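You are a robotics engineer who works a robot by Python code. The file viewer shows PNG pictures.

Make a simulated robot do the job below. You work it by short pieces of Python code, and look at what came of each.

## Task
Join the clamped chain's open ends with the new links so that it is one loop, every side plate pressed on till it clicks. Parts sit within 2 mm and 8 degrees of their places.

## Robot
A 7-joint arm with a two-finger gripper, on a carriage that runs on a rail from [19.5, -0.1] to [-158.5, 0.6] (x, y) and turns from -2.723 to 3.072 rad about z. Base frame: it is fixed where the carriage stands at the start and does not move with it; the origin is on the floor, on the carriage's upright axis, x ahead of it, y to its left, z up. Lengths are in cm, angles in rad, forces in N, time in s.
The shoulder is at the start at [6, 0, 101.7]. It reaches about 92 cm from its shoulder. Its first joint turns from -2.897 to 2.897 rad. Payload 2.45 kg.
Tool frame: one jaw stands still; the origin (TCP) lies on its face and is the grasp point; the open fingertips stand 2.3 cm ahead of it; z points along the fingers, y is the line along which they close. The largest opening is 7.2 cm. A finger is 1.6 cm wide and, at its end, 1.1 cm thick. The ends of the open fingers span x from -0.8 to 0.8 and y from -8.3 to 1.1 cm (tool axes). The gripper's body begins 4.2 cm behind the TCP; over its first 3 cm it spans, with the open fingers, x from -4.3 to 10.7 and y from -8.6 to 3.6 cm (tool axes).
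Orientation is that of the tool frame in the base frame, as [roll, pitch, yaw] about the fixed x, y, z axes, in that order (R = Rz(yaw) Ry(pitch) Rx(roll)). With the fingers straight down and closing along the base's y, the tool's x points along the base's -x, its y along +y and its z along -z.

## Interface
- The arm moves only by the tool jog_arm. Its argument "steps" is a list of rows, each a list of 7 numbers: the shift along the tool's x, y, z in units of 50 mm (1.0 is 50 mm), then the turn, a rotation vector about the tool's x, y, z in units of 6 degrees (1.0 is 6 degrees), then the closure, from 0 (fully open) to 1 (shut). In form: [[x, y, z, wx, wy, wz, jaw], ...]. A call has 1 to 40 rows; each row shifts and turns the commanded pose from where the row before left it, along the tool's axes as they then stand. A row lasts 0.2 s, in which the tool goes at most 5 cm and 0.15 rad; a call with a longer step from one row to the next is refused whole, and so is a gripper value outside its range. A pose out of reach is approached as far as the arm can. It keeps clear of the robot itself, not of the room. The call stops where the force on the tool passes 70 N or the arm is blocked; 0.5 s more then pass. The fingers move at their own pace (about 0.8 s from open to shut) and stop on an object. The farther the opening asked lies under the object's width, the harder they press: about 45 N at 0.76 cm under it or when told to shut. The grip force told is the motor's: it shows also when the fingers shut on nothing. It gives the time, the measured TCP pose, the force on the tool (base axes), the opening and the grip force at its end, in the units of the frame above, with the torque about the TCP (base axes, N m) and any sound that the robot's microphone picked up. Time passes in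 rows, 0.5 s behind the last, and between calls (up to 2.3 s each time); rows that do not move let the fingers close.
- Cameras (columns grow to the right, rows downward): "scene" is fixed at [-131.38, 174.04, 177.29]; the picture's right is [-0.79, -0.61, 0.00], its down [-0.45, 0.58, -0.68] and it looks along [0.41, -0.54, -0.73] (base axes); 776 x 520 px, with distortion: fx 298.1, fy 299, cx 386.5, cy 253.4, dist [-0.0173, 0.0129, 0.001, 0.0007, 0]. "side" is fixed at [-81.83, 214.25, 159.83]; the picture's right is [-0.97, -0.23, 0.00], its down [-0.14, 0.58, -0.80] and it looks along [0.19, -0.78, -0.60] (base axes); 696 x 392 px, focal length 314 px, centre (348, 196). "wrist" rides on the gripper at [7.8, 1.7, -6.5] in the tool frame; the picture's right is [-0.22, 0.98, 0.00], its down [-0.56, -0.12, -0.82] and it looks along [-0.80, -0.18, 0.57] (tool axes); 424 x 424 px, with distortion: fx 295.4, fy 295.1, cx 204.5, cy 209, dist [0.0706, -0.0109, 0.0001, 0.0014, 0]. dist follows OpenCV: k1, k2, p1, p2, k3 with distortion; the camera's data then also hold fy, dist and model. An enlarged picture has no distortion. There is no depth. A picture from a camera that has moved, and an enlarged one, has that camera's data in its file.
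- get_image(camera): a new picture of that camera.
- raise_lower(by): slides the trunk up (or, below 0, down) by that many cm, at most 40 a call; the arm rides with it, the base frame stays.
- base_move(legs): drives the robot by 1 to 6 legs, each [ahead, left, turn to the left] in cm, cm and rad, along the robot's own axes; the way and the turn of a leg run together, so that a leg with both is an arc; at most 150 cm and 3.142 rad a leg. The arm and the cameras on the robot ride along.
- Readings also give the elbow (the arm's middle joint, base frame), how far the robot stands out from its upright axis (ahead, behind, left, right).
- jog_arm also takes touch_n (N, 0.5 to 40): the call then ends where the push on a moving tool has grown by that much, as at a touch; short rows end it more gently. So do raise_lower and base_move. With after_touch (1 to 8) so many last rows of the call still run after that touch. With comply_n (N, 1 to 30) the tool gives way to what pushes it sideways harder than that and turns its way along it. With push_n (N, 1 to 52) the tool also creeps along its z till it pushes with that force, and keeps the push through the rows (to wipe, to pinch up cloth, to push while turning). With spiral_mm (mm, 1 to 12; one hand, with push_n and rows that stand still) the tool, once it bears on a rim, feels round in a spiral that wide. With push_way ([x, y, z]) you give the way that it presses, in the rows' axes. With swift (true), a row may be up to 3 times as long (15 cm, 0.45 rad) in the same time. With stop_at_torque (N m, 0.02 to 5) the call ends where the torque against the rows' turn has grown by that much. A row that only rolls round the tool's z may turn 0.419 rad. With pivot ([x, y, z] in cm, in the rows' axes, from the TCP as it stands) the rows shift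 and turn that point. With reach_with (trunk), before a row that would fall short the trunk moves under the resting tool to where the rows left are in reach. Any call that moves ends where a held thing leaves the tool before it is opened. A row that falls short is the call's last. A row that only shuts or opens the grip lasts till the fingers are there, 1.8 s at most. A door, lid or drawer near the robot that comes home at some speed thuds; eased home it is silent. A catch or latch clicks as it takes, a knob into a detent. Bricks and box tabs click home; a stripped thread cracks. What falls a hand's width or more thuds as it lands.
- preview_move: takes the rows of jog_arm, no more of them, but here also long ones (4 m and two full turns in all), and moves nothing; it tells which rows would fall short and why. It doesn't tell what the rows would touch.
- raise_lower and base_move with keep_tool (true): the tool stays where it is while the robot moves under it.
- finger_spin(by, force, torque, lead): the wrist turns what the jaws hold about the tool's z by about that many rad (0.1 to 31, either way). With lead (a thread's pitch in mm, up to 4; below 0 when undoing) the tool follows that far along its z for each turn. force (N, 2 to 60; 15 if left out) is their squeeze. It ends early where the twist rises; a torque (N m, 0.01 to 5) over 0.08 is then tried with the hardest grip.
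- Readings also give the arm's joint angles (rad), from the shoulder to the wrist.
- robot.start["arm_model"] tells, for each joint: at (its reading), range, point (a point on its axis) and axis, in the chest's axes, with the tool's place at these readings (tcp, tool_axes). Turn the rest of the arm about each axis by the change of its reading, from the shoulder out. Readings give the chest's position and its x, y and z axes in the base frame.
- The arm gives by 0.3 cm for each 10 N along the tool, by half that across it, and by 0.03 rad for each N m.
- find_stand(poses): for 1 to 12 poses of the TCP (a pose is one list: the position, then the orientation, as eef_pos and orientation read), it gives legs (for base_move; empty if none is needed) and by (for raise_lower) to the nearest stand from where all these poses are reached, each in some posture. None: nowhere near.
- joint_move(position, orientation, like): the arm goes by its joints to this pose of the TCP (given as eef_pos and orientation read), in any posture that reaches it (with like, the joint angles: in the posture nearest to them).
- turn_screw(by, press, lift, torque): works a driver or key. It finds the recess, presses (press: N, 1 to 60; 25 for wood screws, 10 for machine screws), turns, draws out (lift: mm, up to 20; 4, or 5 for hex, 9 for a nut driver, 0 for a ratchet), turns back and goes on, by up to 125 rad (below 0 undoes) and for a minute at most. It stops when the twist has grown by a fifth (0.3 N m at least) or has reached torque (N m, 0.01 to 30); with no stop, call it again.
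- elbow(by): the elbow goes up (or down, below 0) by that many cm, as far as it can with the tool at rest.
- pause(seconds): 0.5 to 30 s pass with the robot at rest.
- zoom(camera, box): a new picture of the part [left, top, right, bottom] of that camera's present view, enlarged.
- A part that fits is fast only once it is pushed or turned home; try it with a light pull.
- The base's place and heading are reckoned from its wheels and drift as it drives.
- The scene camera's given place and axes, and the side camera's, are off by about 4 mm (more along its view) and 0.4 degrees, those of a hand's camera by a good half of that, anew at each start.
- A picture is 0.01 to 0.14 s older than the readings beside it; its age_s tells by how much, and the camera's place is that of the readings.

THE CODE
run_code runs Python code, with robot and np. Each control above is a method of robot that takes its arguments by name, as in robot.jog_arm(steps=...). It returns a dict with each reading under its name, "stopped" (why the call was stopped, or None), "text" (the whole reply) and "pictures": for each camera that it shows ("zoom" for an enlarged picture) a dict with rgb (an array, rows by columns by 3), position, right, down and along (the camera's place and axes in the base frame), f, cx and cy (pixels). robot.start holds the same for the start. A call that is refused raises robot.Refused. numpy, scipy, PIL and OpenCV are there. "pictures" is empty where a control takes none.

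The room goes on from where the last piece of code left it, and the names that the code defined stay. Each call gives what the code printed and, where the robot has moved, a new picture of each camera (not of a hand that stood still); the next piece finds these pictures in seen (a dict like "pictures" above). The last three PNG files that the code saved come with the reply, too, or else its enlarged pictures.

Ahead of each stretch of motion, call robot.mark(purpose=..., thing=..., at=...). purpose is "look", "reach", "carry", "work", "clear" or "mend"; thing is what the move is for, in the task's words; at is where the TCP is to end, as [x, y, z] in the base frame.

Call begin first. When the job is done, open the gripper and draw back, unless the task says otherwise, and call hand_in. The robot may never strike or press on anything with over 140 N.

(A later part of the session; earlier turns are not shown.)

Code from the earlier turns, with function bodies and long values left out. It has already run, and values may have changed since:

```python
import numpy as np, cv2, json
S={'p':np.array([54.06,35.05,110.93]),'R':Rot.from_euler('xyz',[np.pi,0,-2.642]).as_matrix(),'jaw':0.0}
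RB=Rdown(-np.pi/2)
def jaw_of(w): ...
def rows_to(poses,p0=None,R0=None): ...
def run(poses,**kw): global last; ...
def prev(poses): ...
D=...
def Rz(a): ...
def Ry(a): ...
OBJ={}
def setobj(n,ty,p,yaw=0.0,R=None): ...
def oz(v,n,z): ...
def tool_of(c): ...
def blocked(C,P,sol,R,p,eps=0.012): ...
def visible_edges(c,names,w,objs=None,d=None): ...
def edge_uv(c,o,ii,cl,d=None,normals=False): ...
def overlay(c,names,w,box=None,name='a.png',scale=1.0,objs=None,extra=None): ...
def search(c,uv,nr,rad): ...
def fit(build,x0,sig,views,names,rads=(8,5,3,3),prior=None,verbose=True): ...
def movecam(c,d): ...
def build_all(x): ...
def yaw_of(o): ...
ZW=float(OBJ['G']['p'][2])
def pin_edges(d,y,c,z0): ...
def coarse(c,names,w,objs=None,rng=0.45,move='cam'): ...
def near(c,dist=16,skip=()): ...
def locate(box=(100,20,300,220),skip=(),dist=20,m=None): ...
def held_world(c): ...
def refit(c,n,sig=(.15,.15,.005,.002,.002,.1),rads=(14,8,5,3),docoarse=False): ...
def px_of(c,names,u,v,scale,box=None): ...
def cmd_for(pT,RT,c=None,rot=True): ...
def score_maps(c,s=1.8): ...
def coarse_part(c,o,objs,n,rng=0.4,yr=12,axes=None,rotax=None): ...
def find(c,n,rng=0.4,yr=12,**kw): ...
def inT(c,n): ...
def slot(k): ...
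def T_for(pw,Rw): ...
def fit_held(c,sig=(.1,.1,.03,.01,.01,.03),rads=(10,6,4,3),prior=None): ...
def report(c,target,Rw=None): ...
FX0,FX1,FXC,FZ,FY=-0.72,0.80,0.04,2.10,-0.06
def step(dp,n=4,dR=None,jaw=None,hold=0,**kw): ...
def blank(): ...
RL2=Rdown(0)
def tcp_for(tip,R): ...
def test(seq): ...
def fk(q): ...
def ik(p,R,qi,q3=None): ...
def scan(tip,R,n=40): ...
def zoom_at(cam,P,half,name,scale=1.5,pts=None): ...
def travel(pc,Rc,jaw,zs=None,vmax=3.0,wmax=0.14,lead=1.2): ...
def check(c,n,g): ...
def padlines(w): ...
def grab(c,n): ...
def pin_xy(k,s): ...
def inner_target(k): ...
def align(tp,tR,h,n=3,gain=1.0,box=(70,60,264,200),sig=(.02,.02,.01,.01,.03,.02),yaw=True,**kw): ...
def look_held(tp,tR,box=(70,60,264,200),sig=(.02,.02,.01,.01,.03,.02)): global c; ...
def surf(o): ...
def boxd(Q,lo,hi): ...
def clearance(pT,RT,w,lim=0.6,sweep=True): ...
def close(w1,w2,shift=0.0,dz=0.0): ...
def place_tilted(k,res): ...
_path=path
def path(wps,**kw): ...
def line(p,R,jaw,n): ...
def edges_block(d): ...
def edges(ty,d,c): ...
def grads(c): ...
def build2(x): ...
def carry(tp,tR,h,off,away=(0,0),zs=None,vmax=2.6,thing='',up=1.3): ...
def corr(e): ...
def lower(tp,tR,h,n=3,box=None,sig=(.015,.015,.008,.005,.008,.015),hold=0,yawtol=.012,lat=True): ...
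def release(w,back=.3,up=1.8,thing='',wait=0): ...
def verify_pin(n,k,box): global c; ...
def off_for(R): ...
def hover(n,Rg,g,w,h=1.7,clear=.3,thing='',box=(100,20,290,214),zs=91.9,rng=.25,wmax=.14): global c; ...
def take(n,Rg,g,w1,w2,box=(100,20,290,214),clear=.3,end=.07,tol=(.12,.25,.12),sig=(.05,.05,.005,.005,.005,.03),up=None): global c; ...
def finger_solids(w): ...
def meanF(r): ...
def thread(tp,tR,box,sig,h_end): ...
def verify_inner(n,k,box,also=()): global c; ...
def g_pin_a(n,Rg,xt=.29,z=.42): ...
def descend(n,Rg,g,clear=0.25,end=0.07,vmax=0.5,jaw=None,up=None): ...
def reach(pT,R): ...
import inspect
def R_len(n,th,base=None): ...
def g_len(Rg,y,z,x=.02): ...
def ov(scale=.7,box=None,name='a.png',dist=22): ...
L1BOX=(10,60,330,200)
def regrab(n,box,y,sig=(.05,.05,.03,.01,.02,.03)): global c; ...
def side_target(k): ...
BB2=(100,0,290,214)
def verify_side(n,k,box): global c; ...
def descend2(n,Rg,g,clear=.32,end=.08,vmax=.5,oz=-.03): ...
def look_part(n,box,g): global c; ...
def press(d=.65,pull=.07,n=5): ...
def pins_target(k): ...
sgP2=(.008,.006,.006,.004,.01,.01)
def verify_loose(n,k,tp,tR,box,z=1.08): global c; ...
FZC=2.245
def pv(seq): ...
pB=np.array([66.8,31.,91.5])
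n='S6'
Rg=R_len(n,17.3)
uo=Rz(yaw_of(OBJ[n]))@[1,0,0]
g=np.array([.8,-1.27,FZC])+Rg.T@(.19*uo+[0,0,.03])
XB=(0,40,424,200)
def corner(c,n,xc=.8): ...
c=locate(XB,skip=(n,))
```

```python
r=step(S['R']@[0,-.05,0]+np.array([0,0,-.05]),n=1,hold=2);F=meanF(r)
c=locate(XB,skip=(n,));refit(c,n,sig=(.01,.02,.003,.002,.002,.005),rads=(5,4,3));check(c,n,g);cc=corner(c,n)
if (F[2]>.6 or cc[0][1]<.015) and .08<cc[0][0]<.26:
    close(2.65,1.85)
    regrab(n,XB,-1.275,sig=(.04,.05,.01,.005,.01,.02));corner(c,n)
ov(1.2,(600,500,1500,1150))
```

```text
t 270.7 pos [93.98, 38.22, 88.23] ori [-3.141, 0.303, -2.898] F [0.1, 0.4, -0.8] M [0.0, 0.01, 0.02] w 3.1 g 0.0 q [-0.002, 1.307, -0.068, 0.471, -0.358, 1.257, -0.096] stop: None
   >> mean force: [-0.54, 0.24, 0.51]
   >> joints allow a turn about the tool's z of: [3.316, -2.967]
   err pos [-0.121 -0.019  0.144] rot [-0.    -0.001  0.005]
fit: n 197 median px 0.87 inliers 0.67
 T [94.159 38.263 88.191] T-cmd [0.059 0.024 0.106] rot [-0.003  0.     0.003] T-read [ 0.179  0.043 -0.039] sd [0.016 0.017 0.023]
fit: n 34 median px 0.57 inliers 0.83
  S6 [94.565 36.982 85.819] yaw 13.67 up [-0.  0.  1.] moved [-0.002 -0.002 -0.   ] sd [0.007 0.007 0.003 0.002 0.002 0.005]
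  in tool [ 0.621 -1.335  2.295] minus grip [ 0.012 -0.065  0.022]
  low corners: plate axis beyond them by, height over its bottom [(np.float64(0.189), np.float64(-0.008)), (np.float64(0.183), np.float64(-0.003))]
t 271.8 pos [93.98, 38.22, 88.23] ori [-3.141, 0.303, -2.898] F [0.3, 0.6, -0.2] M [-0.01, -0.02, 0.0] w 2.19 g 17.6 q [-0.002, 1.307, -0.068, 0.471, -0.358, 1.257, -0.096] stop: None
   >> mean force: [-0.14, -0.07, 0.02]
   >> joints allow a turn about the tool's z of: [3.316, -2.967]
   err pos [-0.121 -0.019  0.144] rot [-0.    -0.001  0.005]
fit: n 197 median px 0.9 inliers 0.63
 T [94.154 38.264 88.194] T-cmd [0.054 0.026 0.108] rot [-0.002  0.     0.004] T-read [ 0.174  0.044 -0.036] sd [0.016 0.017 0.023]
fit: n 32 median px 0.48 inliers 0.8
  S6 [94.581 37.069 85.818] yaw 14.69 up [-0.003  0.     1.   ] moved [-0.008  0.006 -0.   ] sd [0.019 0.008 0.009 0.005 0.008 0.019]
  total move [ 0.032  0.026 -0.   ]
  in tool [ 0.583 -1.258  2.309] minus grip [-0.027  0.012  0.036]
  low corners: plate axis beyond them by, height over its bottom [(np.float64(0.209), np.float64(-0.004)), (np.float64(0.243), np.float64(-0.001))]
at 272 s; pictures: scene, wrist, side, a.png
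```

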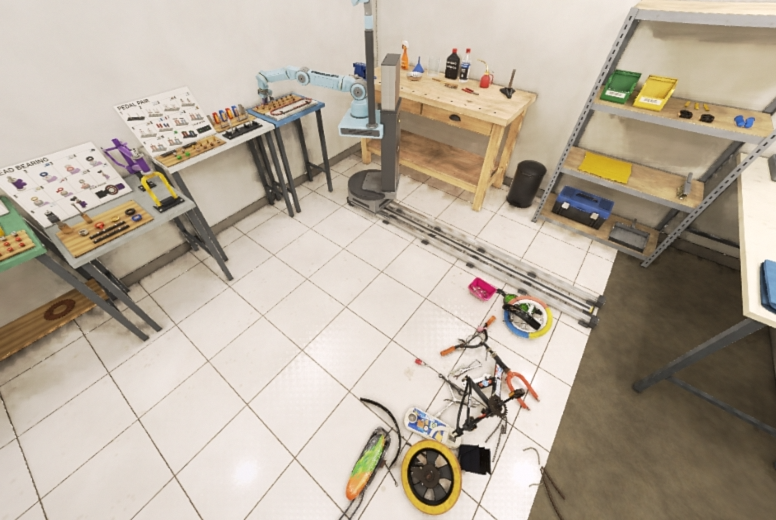

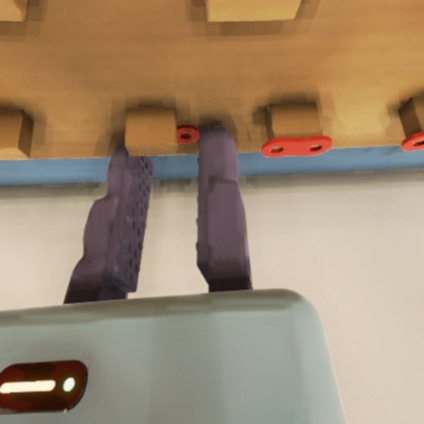

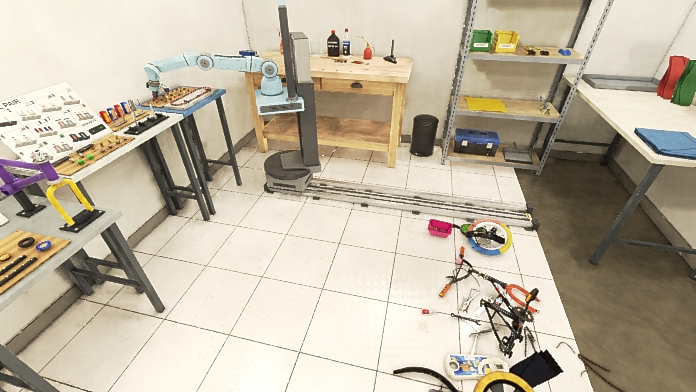

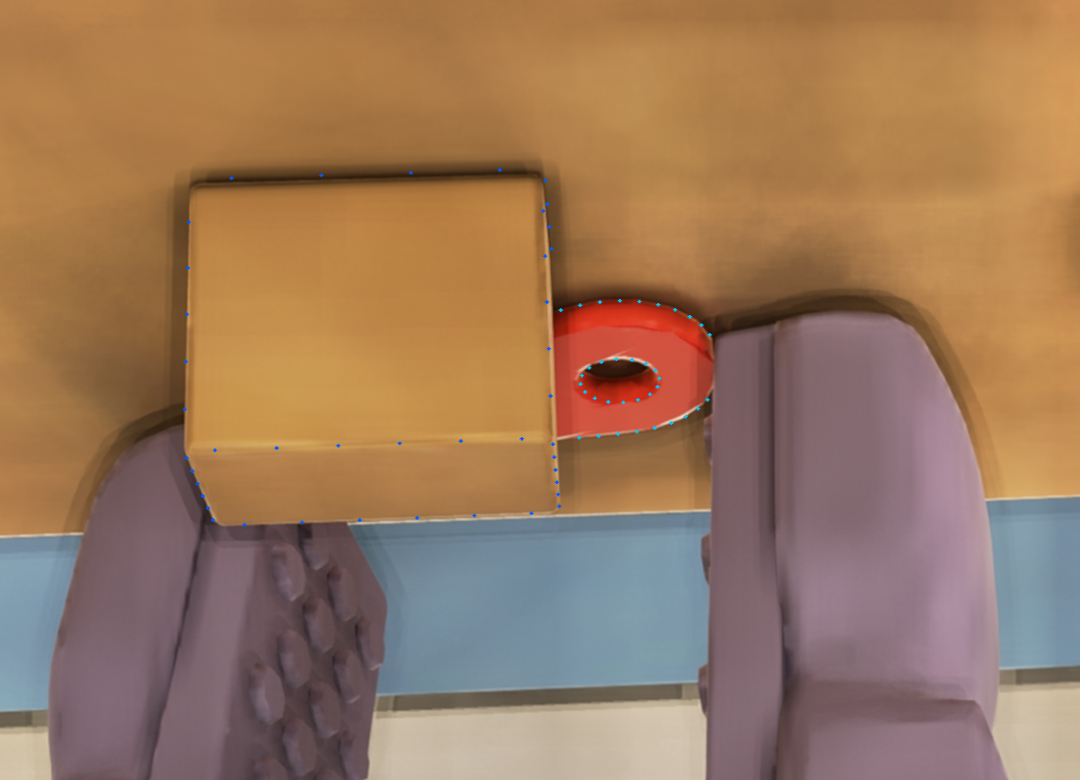

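```python
k=5;tp,tR=side_target(k);OFFL=np.array([.06,.0,-.04])
carry(tp+[0,.02,0],tR,.28+.5,OFFL,thing='side plate',up=2.1)
e,w=look_held(tp,tR,L1BOX,(.025,.012,.02,.008,.05,.04))
tp,tR=pins_target(k);te=tp+[0,.025,0];e,w=report(c,te,tR);ov(.8)
```

```text
t 274.9 pos [66.85, 34.69, 91.07] ori [-3.141, 0.301, 3.118] F [0.1, 0.6, 0.6] M [0.01, 0.0, 0.0] w 2.19 g 17.7 q [-0.422, 0.642, -0.288, 1.89, -0.192, 0.469, 0.677] stop: None
   >> joints allow a turn about the tool's z of: [3.84, -4.363]
   err pos [-0.174 -0.085  0.115] rot [ 0.001 -0.002  0.007]
fit: n 709 median px 0.7 inliers 0.7
 T [67.128 34.83  90.946] T-cmd [ 0.104  0.055 -0.008] rot [-0.005  0.001  0.006] T-read [ 0.278  0.14  -0.124] sd [0.018 0.017 0.022]
fit: n 75 median px 0.86 inliers 0.78
  held [ 0.595 -1.264  2.31 ] d [ 0.012 -0.006  0.001  0.     0.013  0.007] sd [0.013 0.007 0.015 0.007 0.008 0.009]
  PART-TARGET [0.038 0.059 0.813] rot deg [-0.142  0.773 -0.025]
fit: n 81 median px 0.57 inliers 0.84
  I5 [67.144 32.236 86.977] yaw -1.34 up [-0.001  0.001  1.   ] moved [ 0.001 -0.002  0.   ] sd [0.005 0.006 0.002 0.002 0.002 0.007]
fit: n 89 median px 0.51 inliers 0.84
  I6 [67.16  34.741 86.979] yaw 0.24 up [-0.     0.001  1.   ] moved [ 0.    -0.001  0.   ] sd [0.005 0.005 0.002 0.002 0.002 0.007]
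fit: n 34 median px 0.33 inliers 0.7
  P4 [67.166 33.491 86.828] yaw -1.04 up [-0.001 -0.     1.   ] moved [-0.001  0.001 -0.   ] sd [0.007 0.006 0.002 0.002 0.002 0.009]
  holes [67.158 32.871] [67.162 34.106] pins [67.155 32.856] [67.178 34.126]
  PART-TARGET [0.042 0.034 0.813] rot deg [-0.144  0.773 -0.355]
at 275 s; pictures: scene, wrist, side, a.png
```

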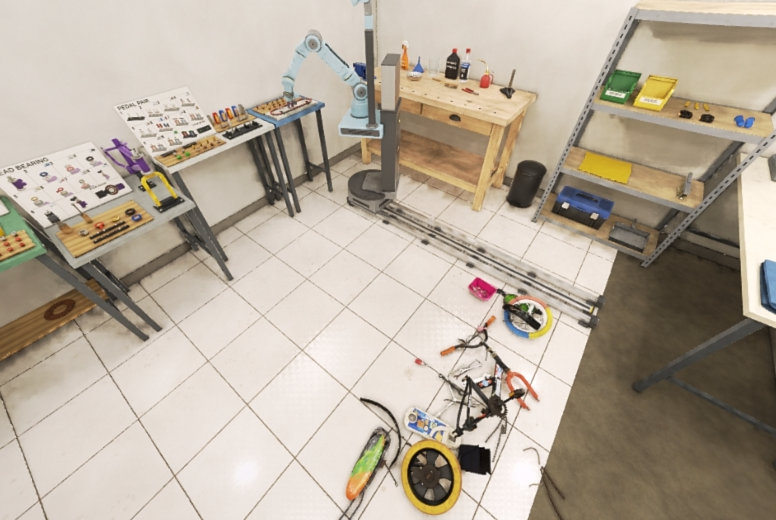

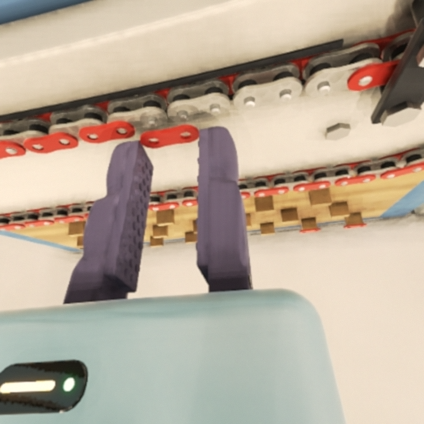

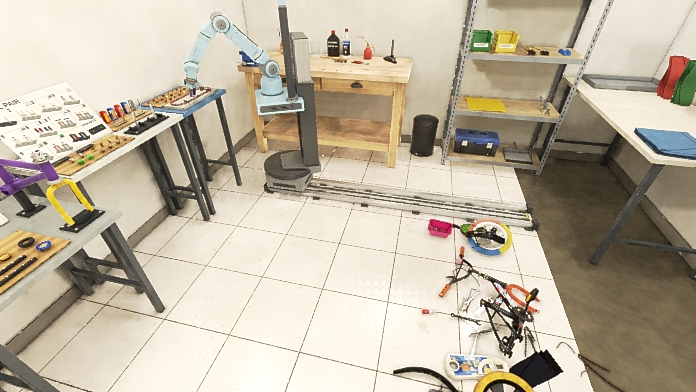

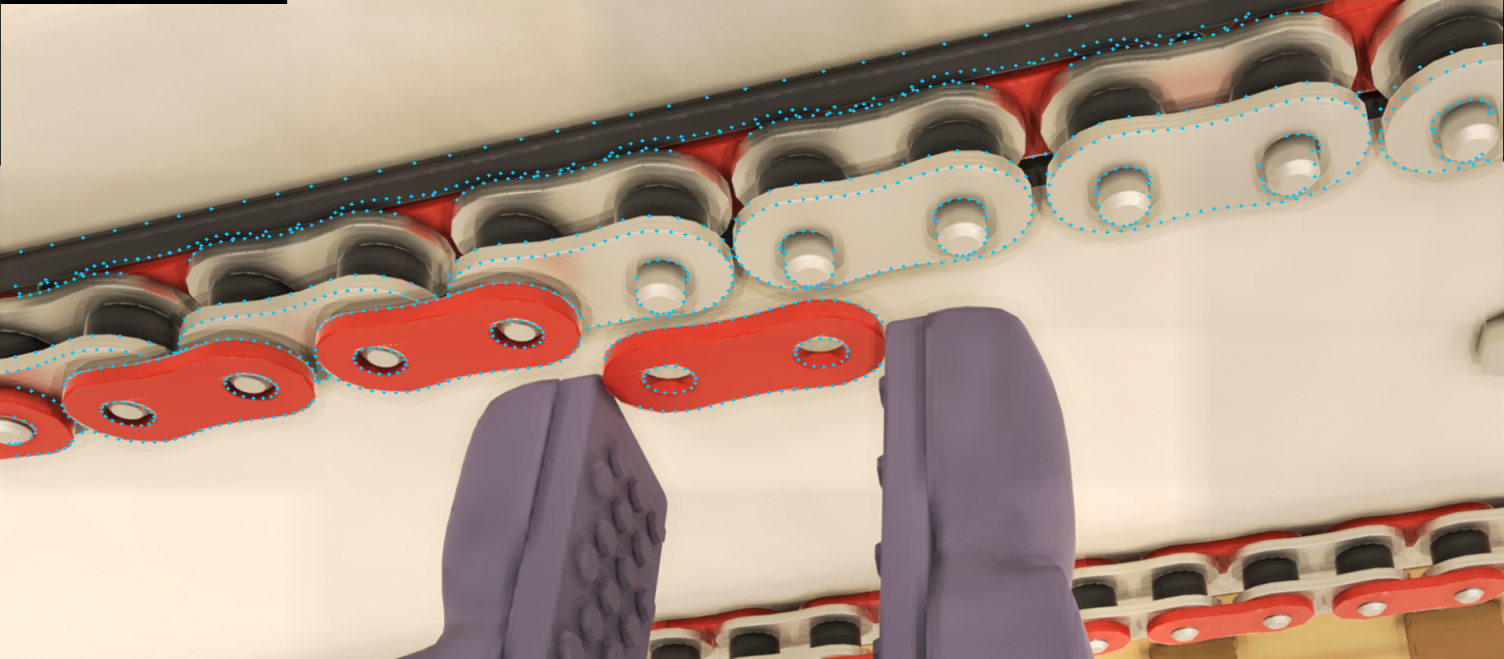

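```python
r=step([-.005,-.012,-.42],n=3,hold=1)
e,w=look_held(te,tR,L1BOX,sgP2);ov(1.2,(600,600,1500,1150))
```

```text
t 275.9 pos [66.84, 34.6, 90.61] ori [-3.141, 0.301, 3.118] F [-0.3, -0.8, 0.6] M [0.03, -0.01, 0.0] w 2.19 g 17.7 q [-0.422, 0.649, -0.288, 1.894, -0.188, 0.457, 0.682] stop: None
   >> joints allow a turn about the tool's z of: [3.84, -4.363]
   err pos [-0.179 -0.163  0.075] rot [ 0.001 -0.002  0.007]
fit: n 637 median px 0.86 inliers 0.63
 T [67.068 34.763 90.491] T-cmd [ 0.048  0.    -0.044] rot [-0.006  0.002  0.005] T-read [ 0.228  0.163 -0.119] sd [0.019 0.019 0.023]
fit: n 77 median px 0.79 inliers 0.79
  held [ 0.595 -1.264  2.311] d [-0.     0.     0.     0.     0.001  0.001] sd [0.005 0.004 0.005 0.004 0.006 0.006]
  PART-TARGET [-0.021 -0.035  0.358] rot deg [-0.179  0.86  -0.474]
at 276 s; pictures: scene, wrist, side, a.png
```

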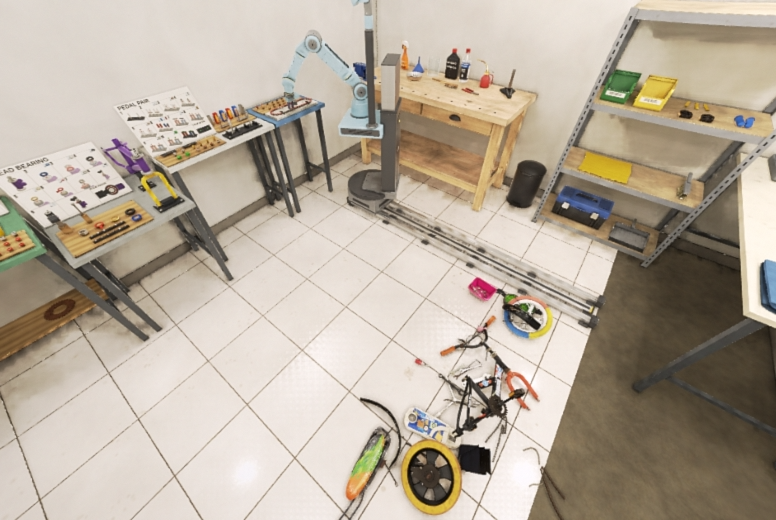

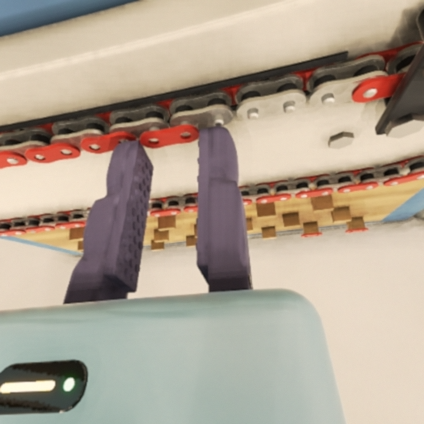

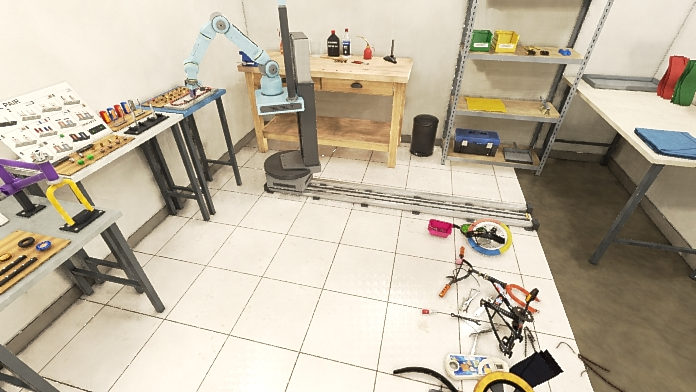

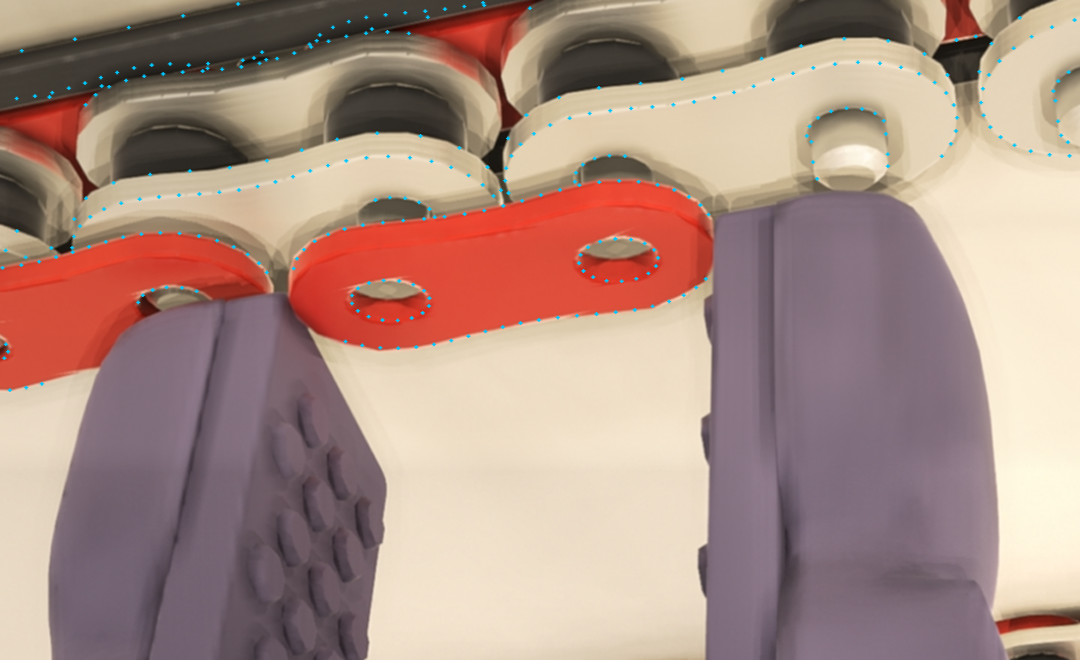

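```python
release(3.05,.15,1.5,'side plate',wait=1)
verify_loose('S6',5,tp,tR,L1BOX)
ov(1.0,(300,400,1800,1050))
```

```text
t 278.1 pos [66.86, 34.9, 92.12] ori [3.141, 0.305, 3.116] F [0.3, -0.6, -0.2] M [0.02, 0.01, 0.0] w 3.0 g 0.0 q [-0.429, 0.623, -0.293, 1.885, -0.199, 0.492, 0.672] stop: None
   >> joints allow a turn about the tool's z of: [4.538, -4.363]
   err pos [-0.164 -0.013  0.086] rot [ 0.002 -0.006  0.006]
fit: n 579 median px 0.81 inliers 0.69
 T [67.078 34.917 91.996] T-cmd [ 0.054  0.004 -0.038] rot [-0.002 -0.002  0.004] T-read [ 0.218  0.017 -0.124] sd [0.022 0.022 0.024]
fit: n 85 median px 0.69 inliers 0.83
  S6 [67.159 33.469 87.903] yaw -1.15 up [0.008 0.002 1.   ] moved [-0.004 -0.02  -0.005] sd [0.027 0.011 0.022 0.013 0.01  0.017]
  plate bottom over the floor 1.075 off its pins [-0.004 -0.02 ]
at 278 s; pictures: scene, wrist, side, a.png
```

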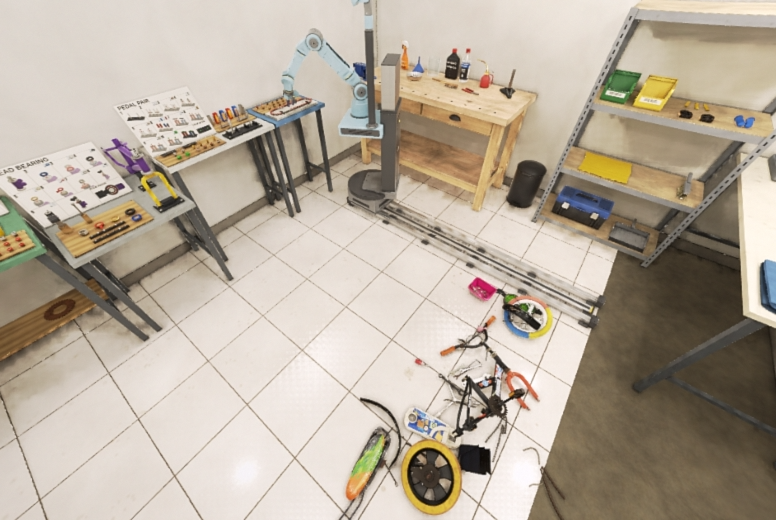

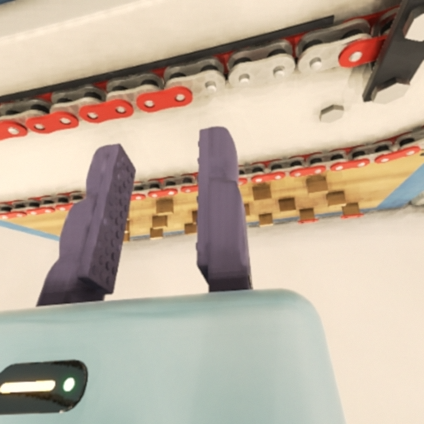

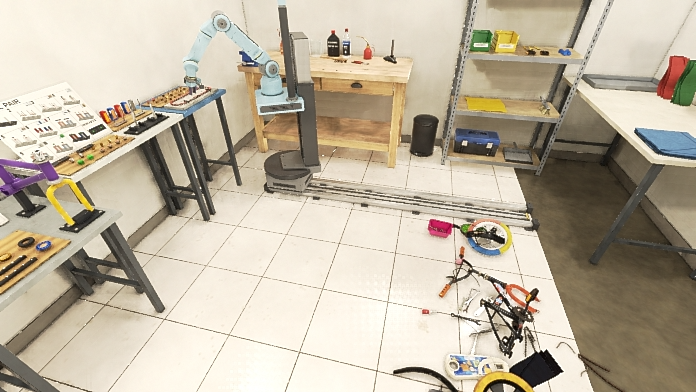

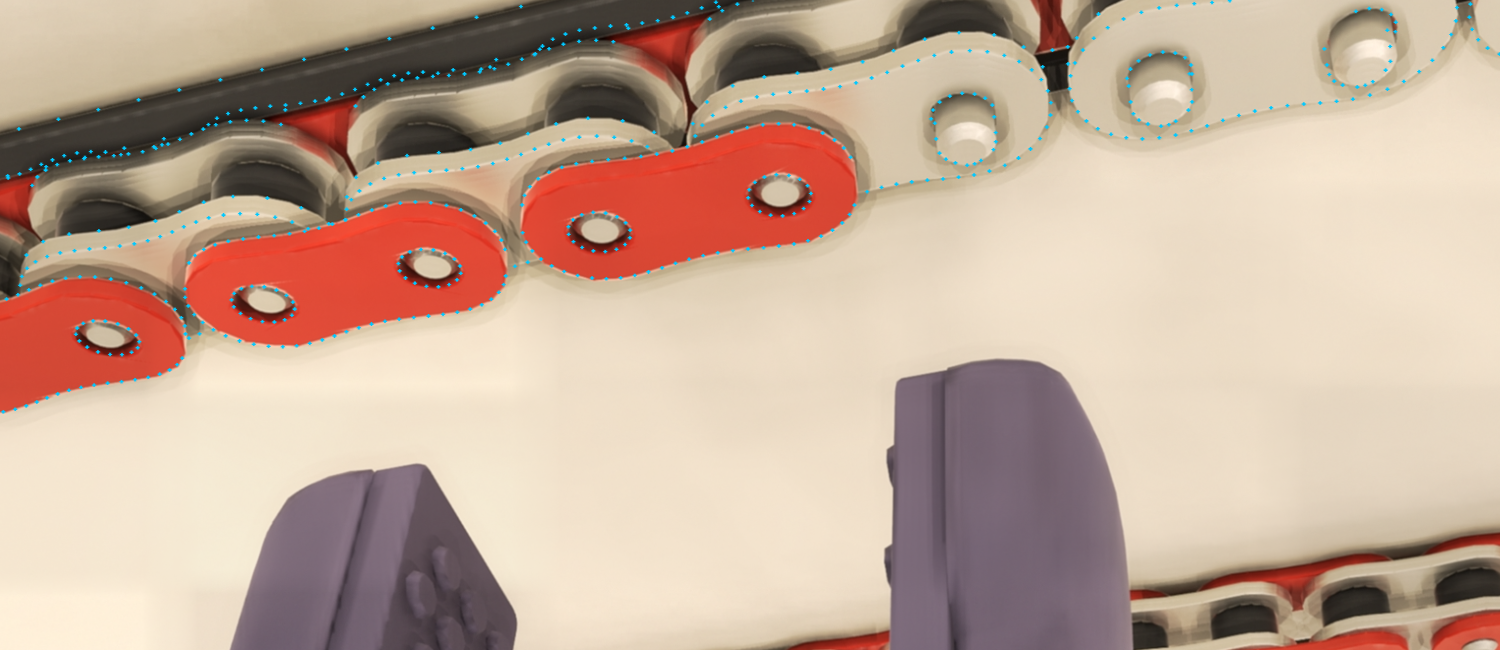

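```python
WP=.62;gP=np.array([.02,-.115-WP/2,FZC+D['t']])
def press_pose(n,h):
    o=OBJ[n];R=Rz(-.012)@RB;return o['p']+[0,0,h]-R@gP,R
n='S4';pT,RP=press_pose(n,.55);pc=pT-np.array([-.03,-.245,-.05])
pl=path([(np.r_[pc[:2]+[0,.6],pc[2]+.9],RP,jaw_of(WP)),(pc,RP,jaw_of(WP))],vmax=2.,wmax=.14,blend=.5);prev(pl)
robot.mark(purpose='reach',thing='side plate',at=[float(v) for v in pc-[0,0,.55]]);run(pl)
def look_press(n):
    global c
    c=locate(BB2);q,_=inT(c,n);gg=np.array([gP[0],-.115-c['w']/2,gP[2]]);e=tool_of(c)[1]@(gg-q);print('  fingers minus plate top',e,'w',c['w']);return e
e=look_press(n);ov(1.0,(750,0,1550,1100))
```

```text
every row is in reach
t 281.5 pos [66.64, 28.47, 90.93] ori [-3.14, 0.008, -1.576] F [0.0, 0.4, 0.1] M [0.01, 0.01, 0.04] w 0.58 g 0.0 q [0.215, 0.646, 0.361, 1.874, -0.541, 0.787, -0.925] stop: None
   >> joints allow a turn about the tool's z of: [6.283, -2.443]
   err pos [-0.122 -0.203  0.031] rot [ 0.008 -0.002  0.007]
fit: n 306 median px 0.98 inliers 0.66
 T [66.723 28.382 90.87 ] T-cmd [-0.039 -0.29  -0.029] rot [ 0.006 -0.005  0.009] T-read [ 0.083 -0.088 -0.06 ] sd [0.024 0.022 0.027]
  fingers minus plate top [-0.016 -0.027  0.573] w 0.58
at 281 s; pictures: scene, wrist, side, a.png
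```

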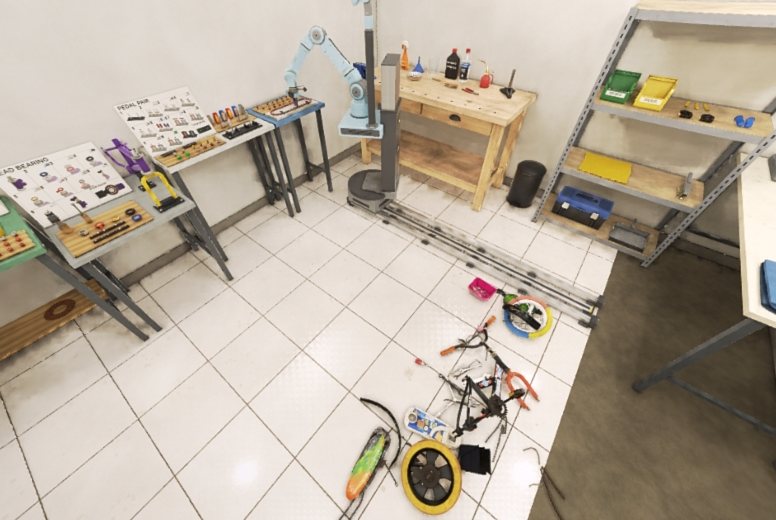

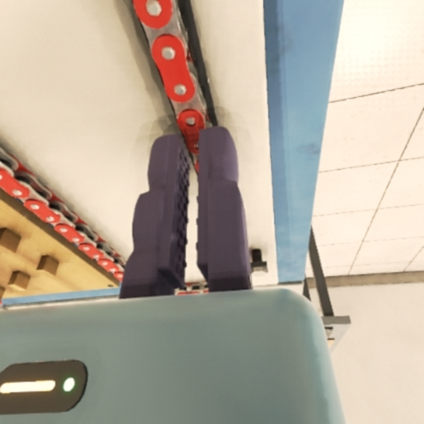

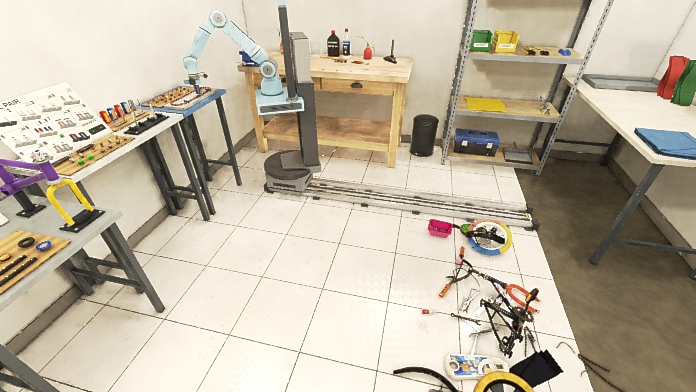

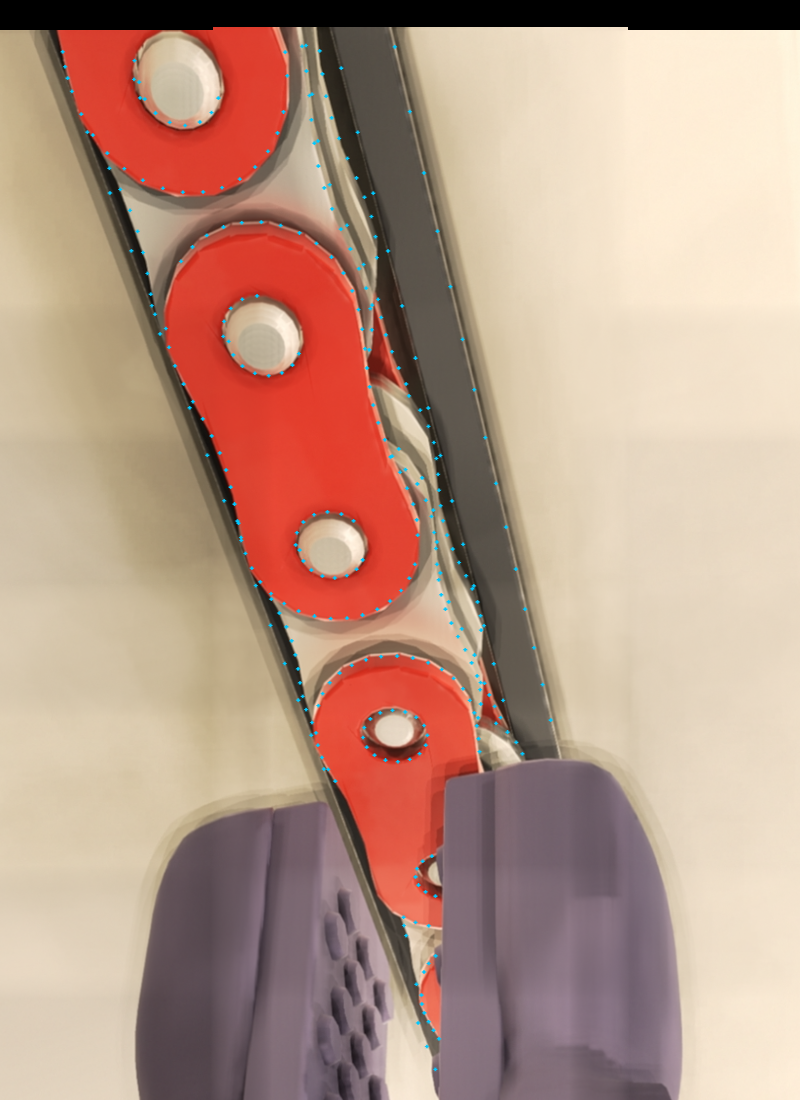

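```python
robot.mark(purpose='work',thing='side plate',at=[float(v) for v in S['p']-[0,0,.7]])
r=step([.015,.015,-.58],n=3,hold=1)
e=look_press(n);ov(1.5,(850,450,1450,1100))
```

```text
t 282.3 pos [66.74, 28.56, 90.42] ori [-3.141, 0.008, -1.58] F [-0.3, -0.3, 1.9] M [-0.02, 0.01, -0.01] w 0.58 g 0.1 q [0.209, 0.656, 0.356, 1.876, -0.543, 0.773, -0.915] stop: None
   >> joints allow a turn about the tool's z of: [6.283, -2.443]
   err pos [-0.037 -0.128  0.101] rot [ 0.008 -0.001  0.003]
fit: n 291 median px 1.05 inliers 0.59
 T [66.75  28.373 90.325] T-cmd [-0.027 -0.315  0.006] rot [ 0.005 -0.006  0.004] T-read [ 0.01  -0.187 -0.095] sd [0.022 0.02  0.025]
  fingers minus plate top [ 0.012 -0.042  0.029] w 0.58
at 282 s; pictures: scene, wrist, side, a.png
```

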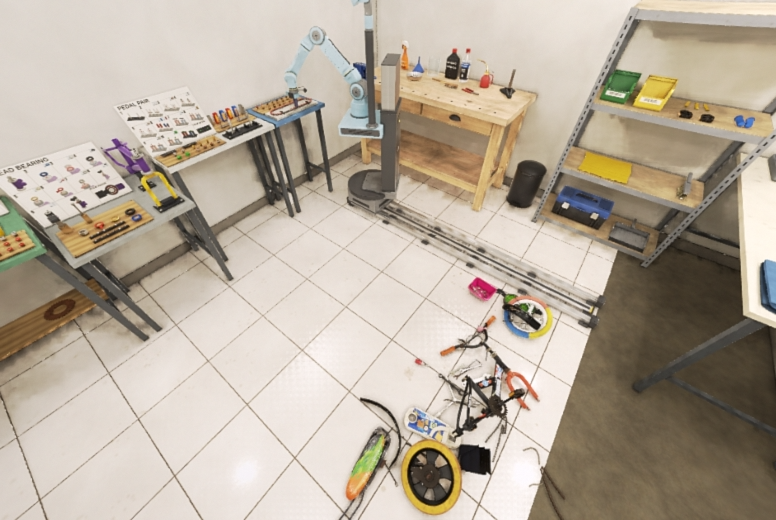

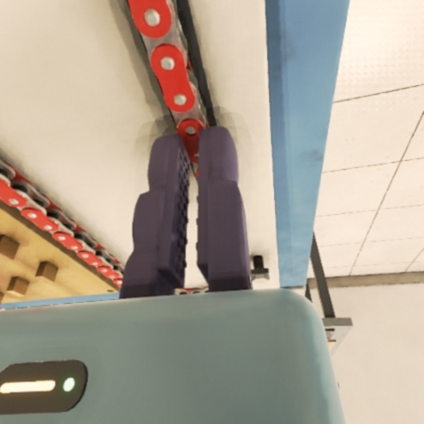

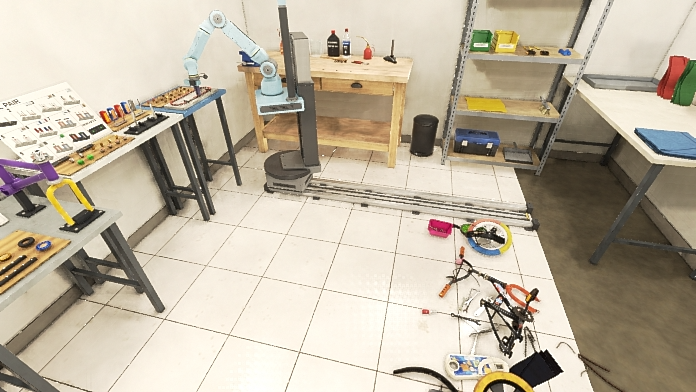

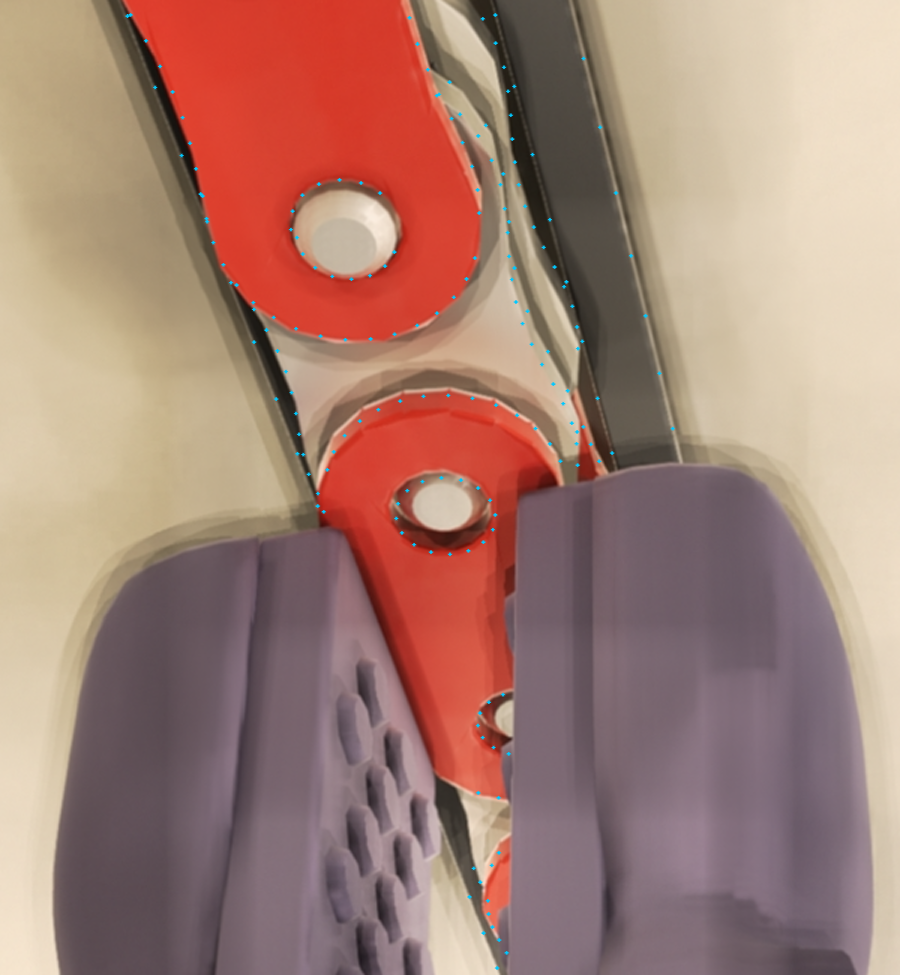

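```python
r=step([0,0,-.65],n=5,hold=1)
e=look_press(n);ov(1.5,(850,450,1450,1100))
```

```text
t 283.6 pos [66.73, 28.48, 90.22] ori [-3.136, 0.007, -1.579] F [-0.5, 0.0, 12.9] M [-0.03, -0.01, 0.0] w 0.58 g 0.1 q [0.208, 0.658, 0.353, 1.878, -0.545, 0.764, -0.908] stop: None
   >> joints allow a turn about the tool's z of: [6.283, -2.443]
   >> heard: snap
   err pos [-0.047 -0.208  0.551] rot [ 0.007 -0.006  0.004]
fit: n 273 median px 1.02 inliers 0.63
 T [66.749 28.365 90.173] T-cmd [-0.028 -0.323  0.504] rot [ 0.007 -0.009  0.003] T-read [ 0.019 -0.115 -0.047] sd [0.022 0.021 0.025]
  fingers minus plate top [ 0.019 -0.046 -0.122] w 0.58
at 284 s; pictures: scene, wrist, side, a.png
```

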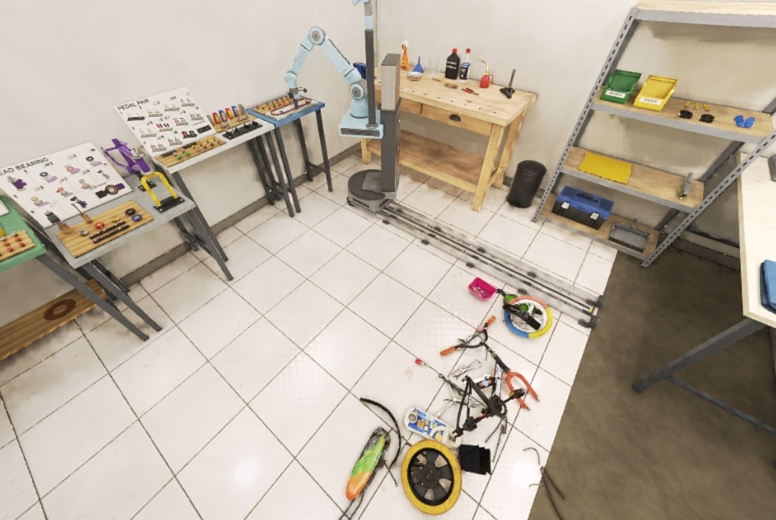

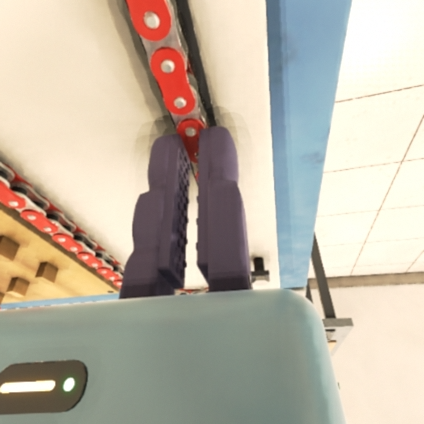

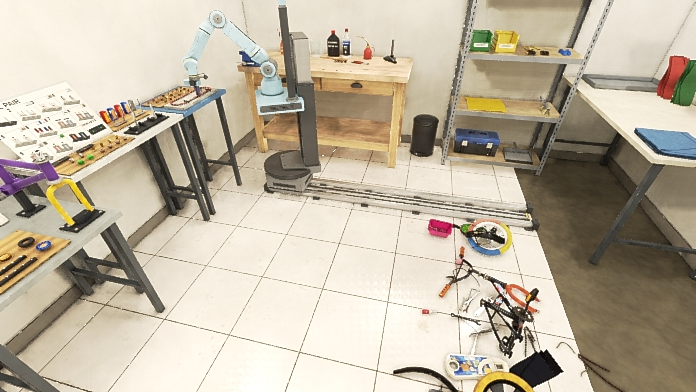

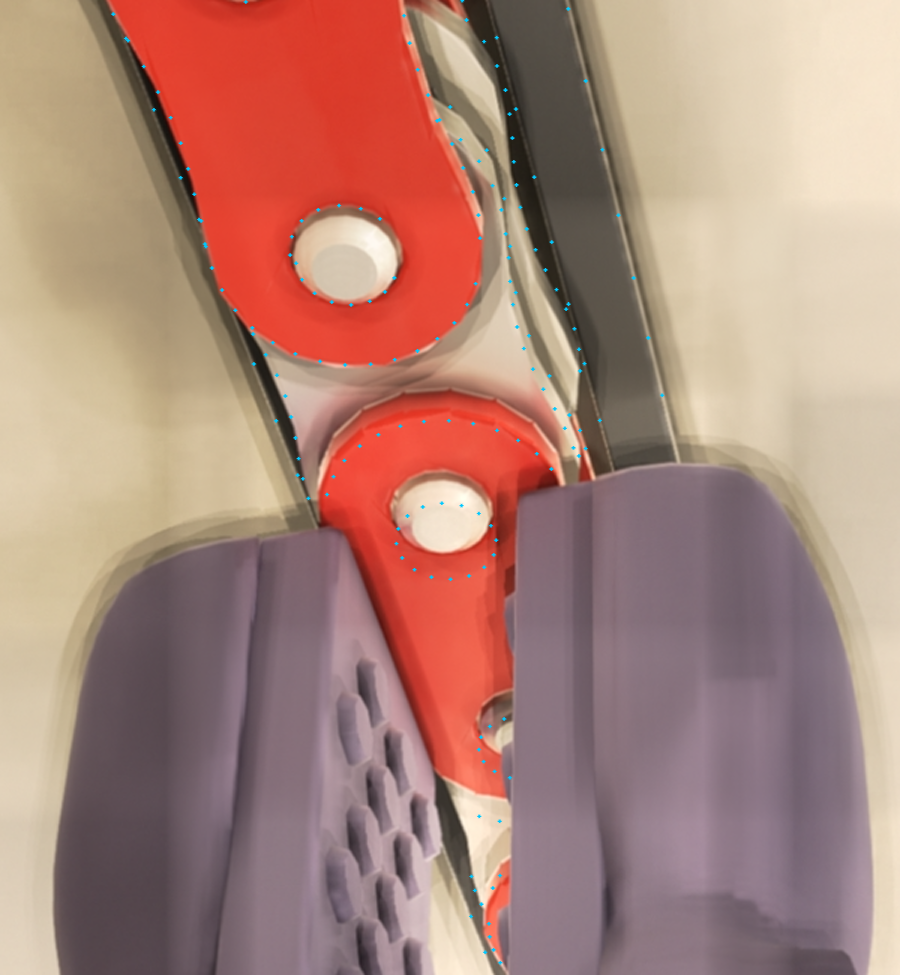

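```python
def hop(n_from,n_to,h=.4):
    o=OBJ[n_from];o['p']=np.r_[o['p'][:2],ZW+.95];o['R']=Rz(yaw_of(o))
    pT,RP=press_pose(n_to,h);pc=pT-np.array([-.03,-.295,-.02]);p0=S['p'].copy();j=S['jaw'];zt=pc[2]+.25
    pl=line(np.r_[p0[:2],pc[2]-.05],RP,j,2)+path([(np.r_[p0[:2]+[0,.4],zt],RP,j),(np.r_[pc[:2]-[0,.4],zt],RP,j),(pc,RP,j)],vmax=1.2,blend=.25,p0=np.r_[p0[:2],pc[2]-.05])
    robot.mark(purpose='reach',thing='side plate',at=[float(v) for v in pc-[0,0,h]]);return run(pl)
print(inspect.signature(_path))
```

```text
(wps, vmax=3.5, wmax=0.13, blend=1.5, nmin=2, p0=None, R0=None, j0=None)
at 284 s; pictures: none, as the robot has not moved
```

```python
hop('S4','S1')
def check_seated(n,k):
    tp,tR=side_target(k);refit(c,n,sig=(.03,.015,.05,.03,.03,.02),rads=(8,5,3));print('  ',n,'bottom over the floor',round(OBJ[n]['p'][2]-ZW,3),'off its pins',OBJ[n]['p'][:2]-tp[:2])
n='S1';e=look_press(n);check_seated('S4',3);ov(1.0,(750,0,1550,1100))
```

```text
t 285.5 pos [66.64, 31.05, 90.78] ori [3.141, 0.008, -1.579] F [0.1, -0.9, 0.3] M [0.03, 0.01, -0.02] w 0.58 g 0.0 q [0.162, 0.67, 0.356, 1.824, -0.548, 0.815, -0.895] stop: None
   >> joints allow a turn about the tool's z of: [6.283, -2.443]
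   err pos [-0.091 -0.218  0.053] rot [0.008 0.001 0.004]
fit: n 288 median px 1.09 inliers 0.58
 T [66.734 30.869 90.736] T-cmd [ 0.003 -0.399  0.009] rot [ 0.007 -0.007  0.004] T-read [ 0.094 -0.181 -0.044] sd [0.024 0.02  0.027]
  fingers minus plate top [ 0.03  -0.086  0.432] w 0.58
fit: n 65 median px 0.6 inliers 0.79
  S4 [67.171 28.395 87.787] yaw 1.88 up [-0.009 -0.014  1.   ] moved [ 0.014 -0.008  0.009] sd [0.006 0.012 0.022 0.009 0.022 0.005]
   S4 bottom over the floor 0.959 off its pins [-0.     0.016]
at 285 s; pictures: scene, wrist, side, a.png
```

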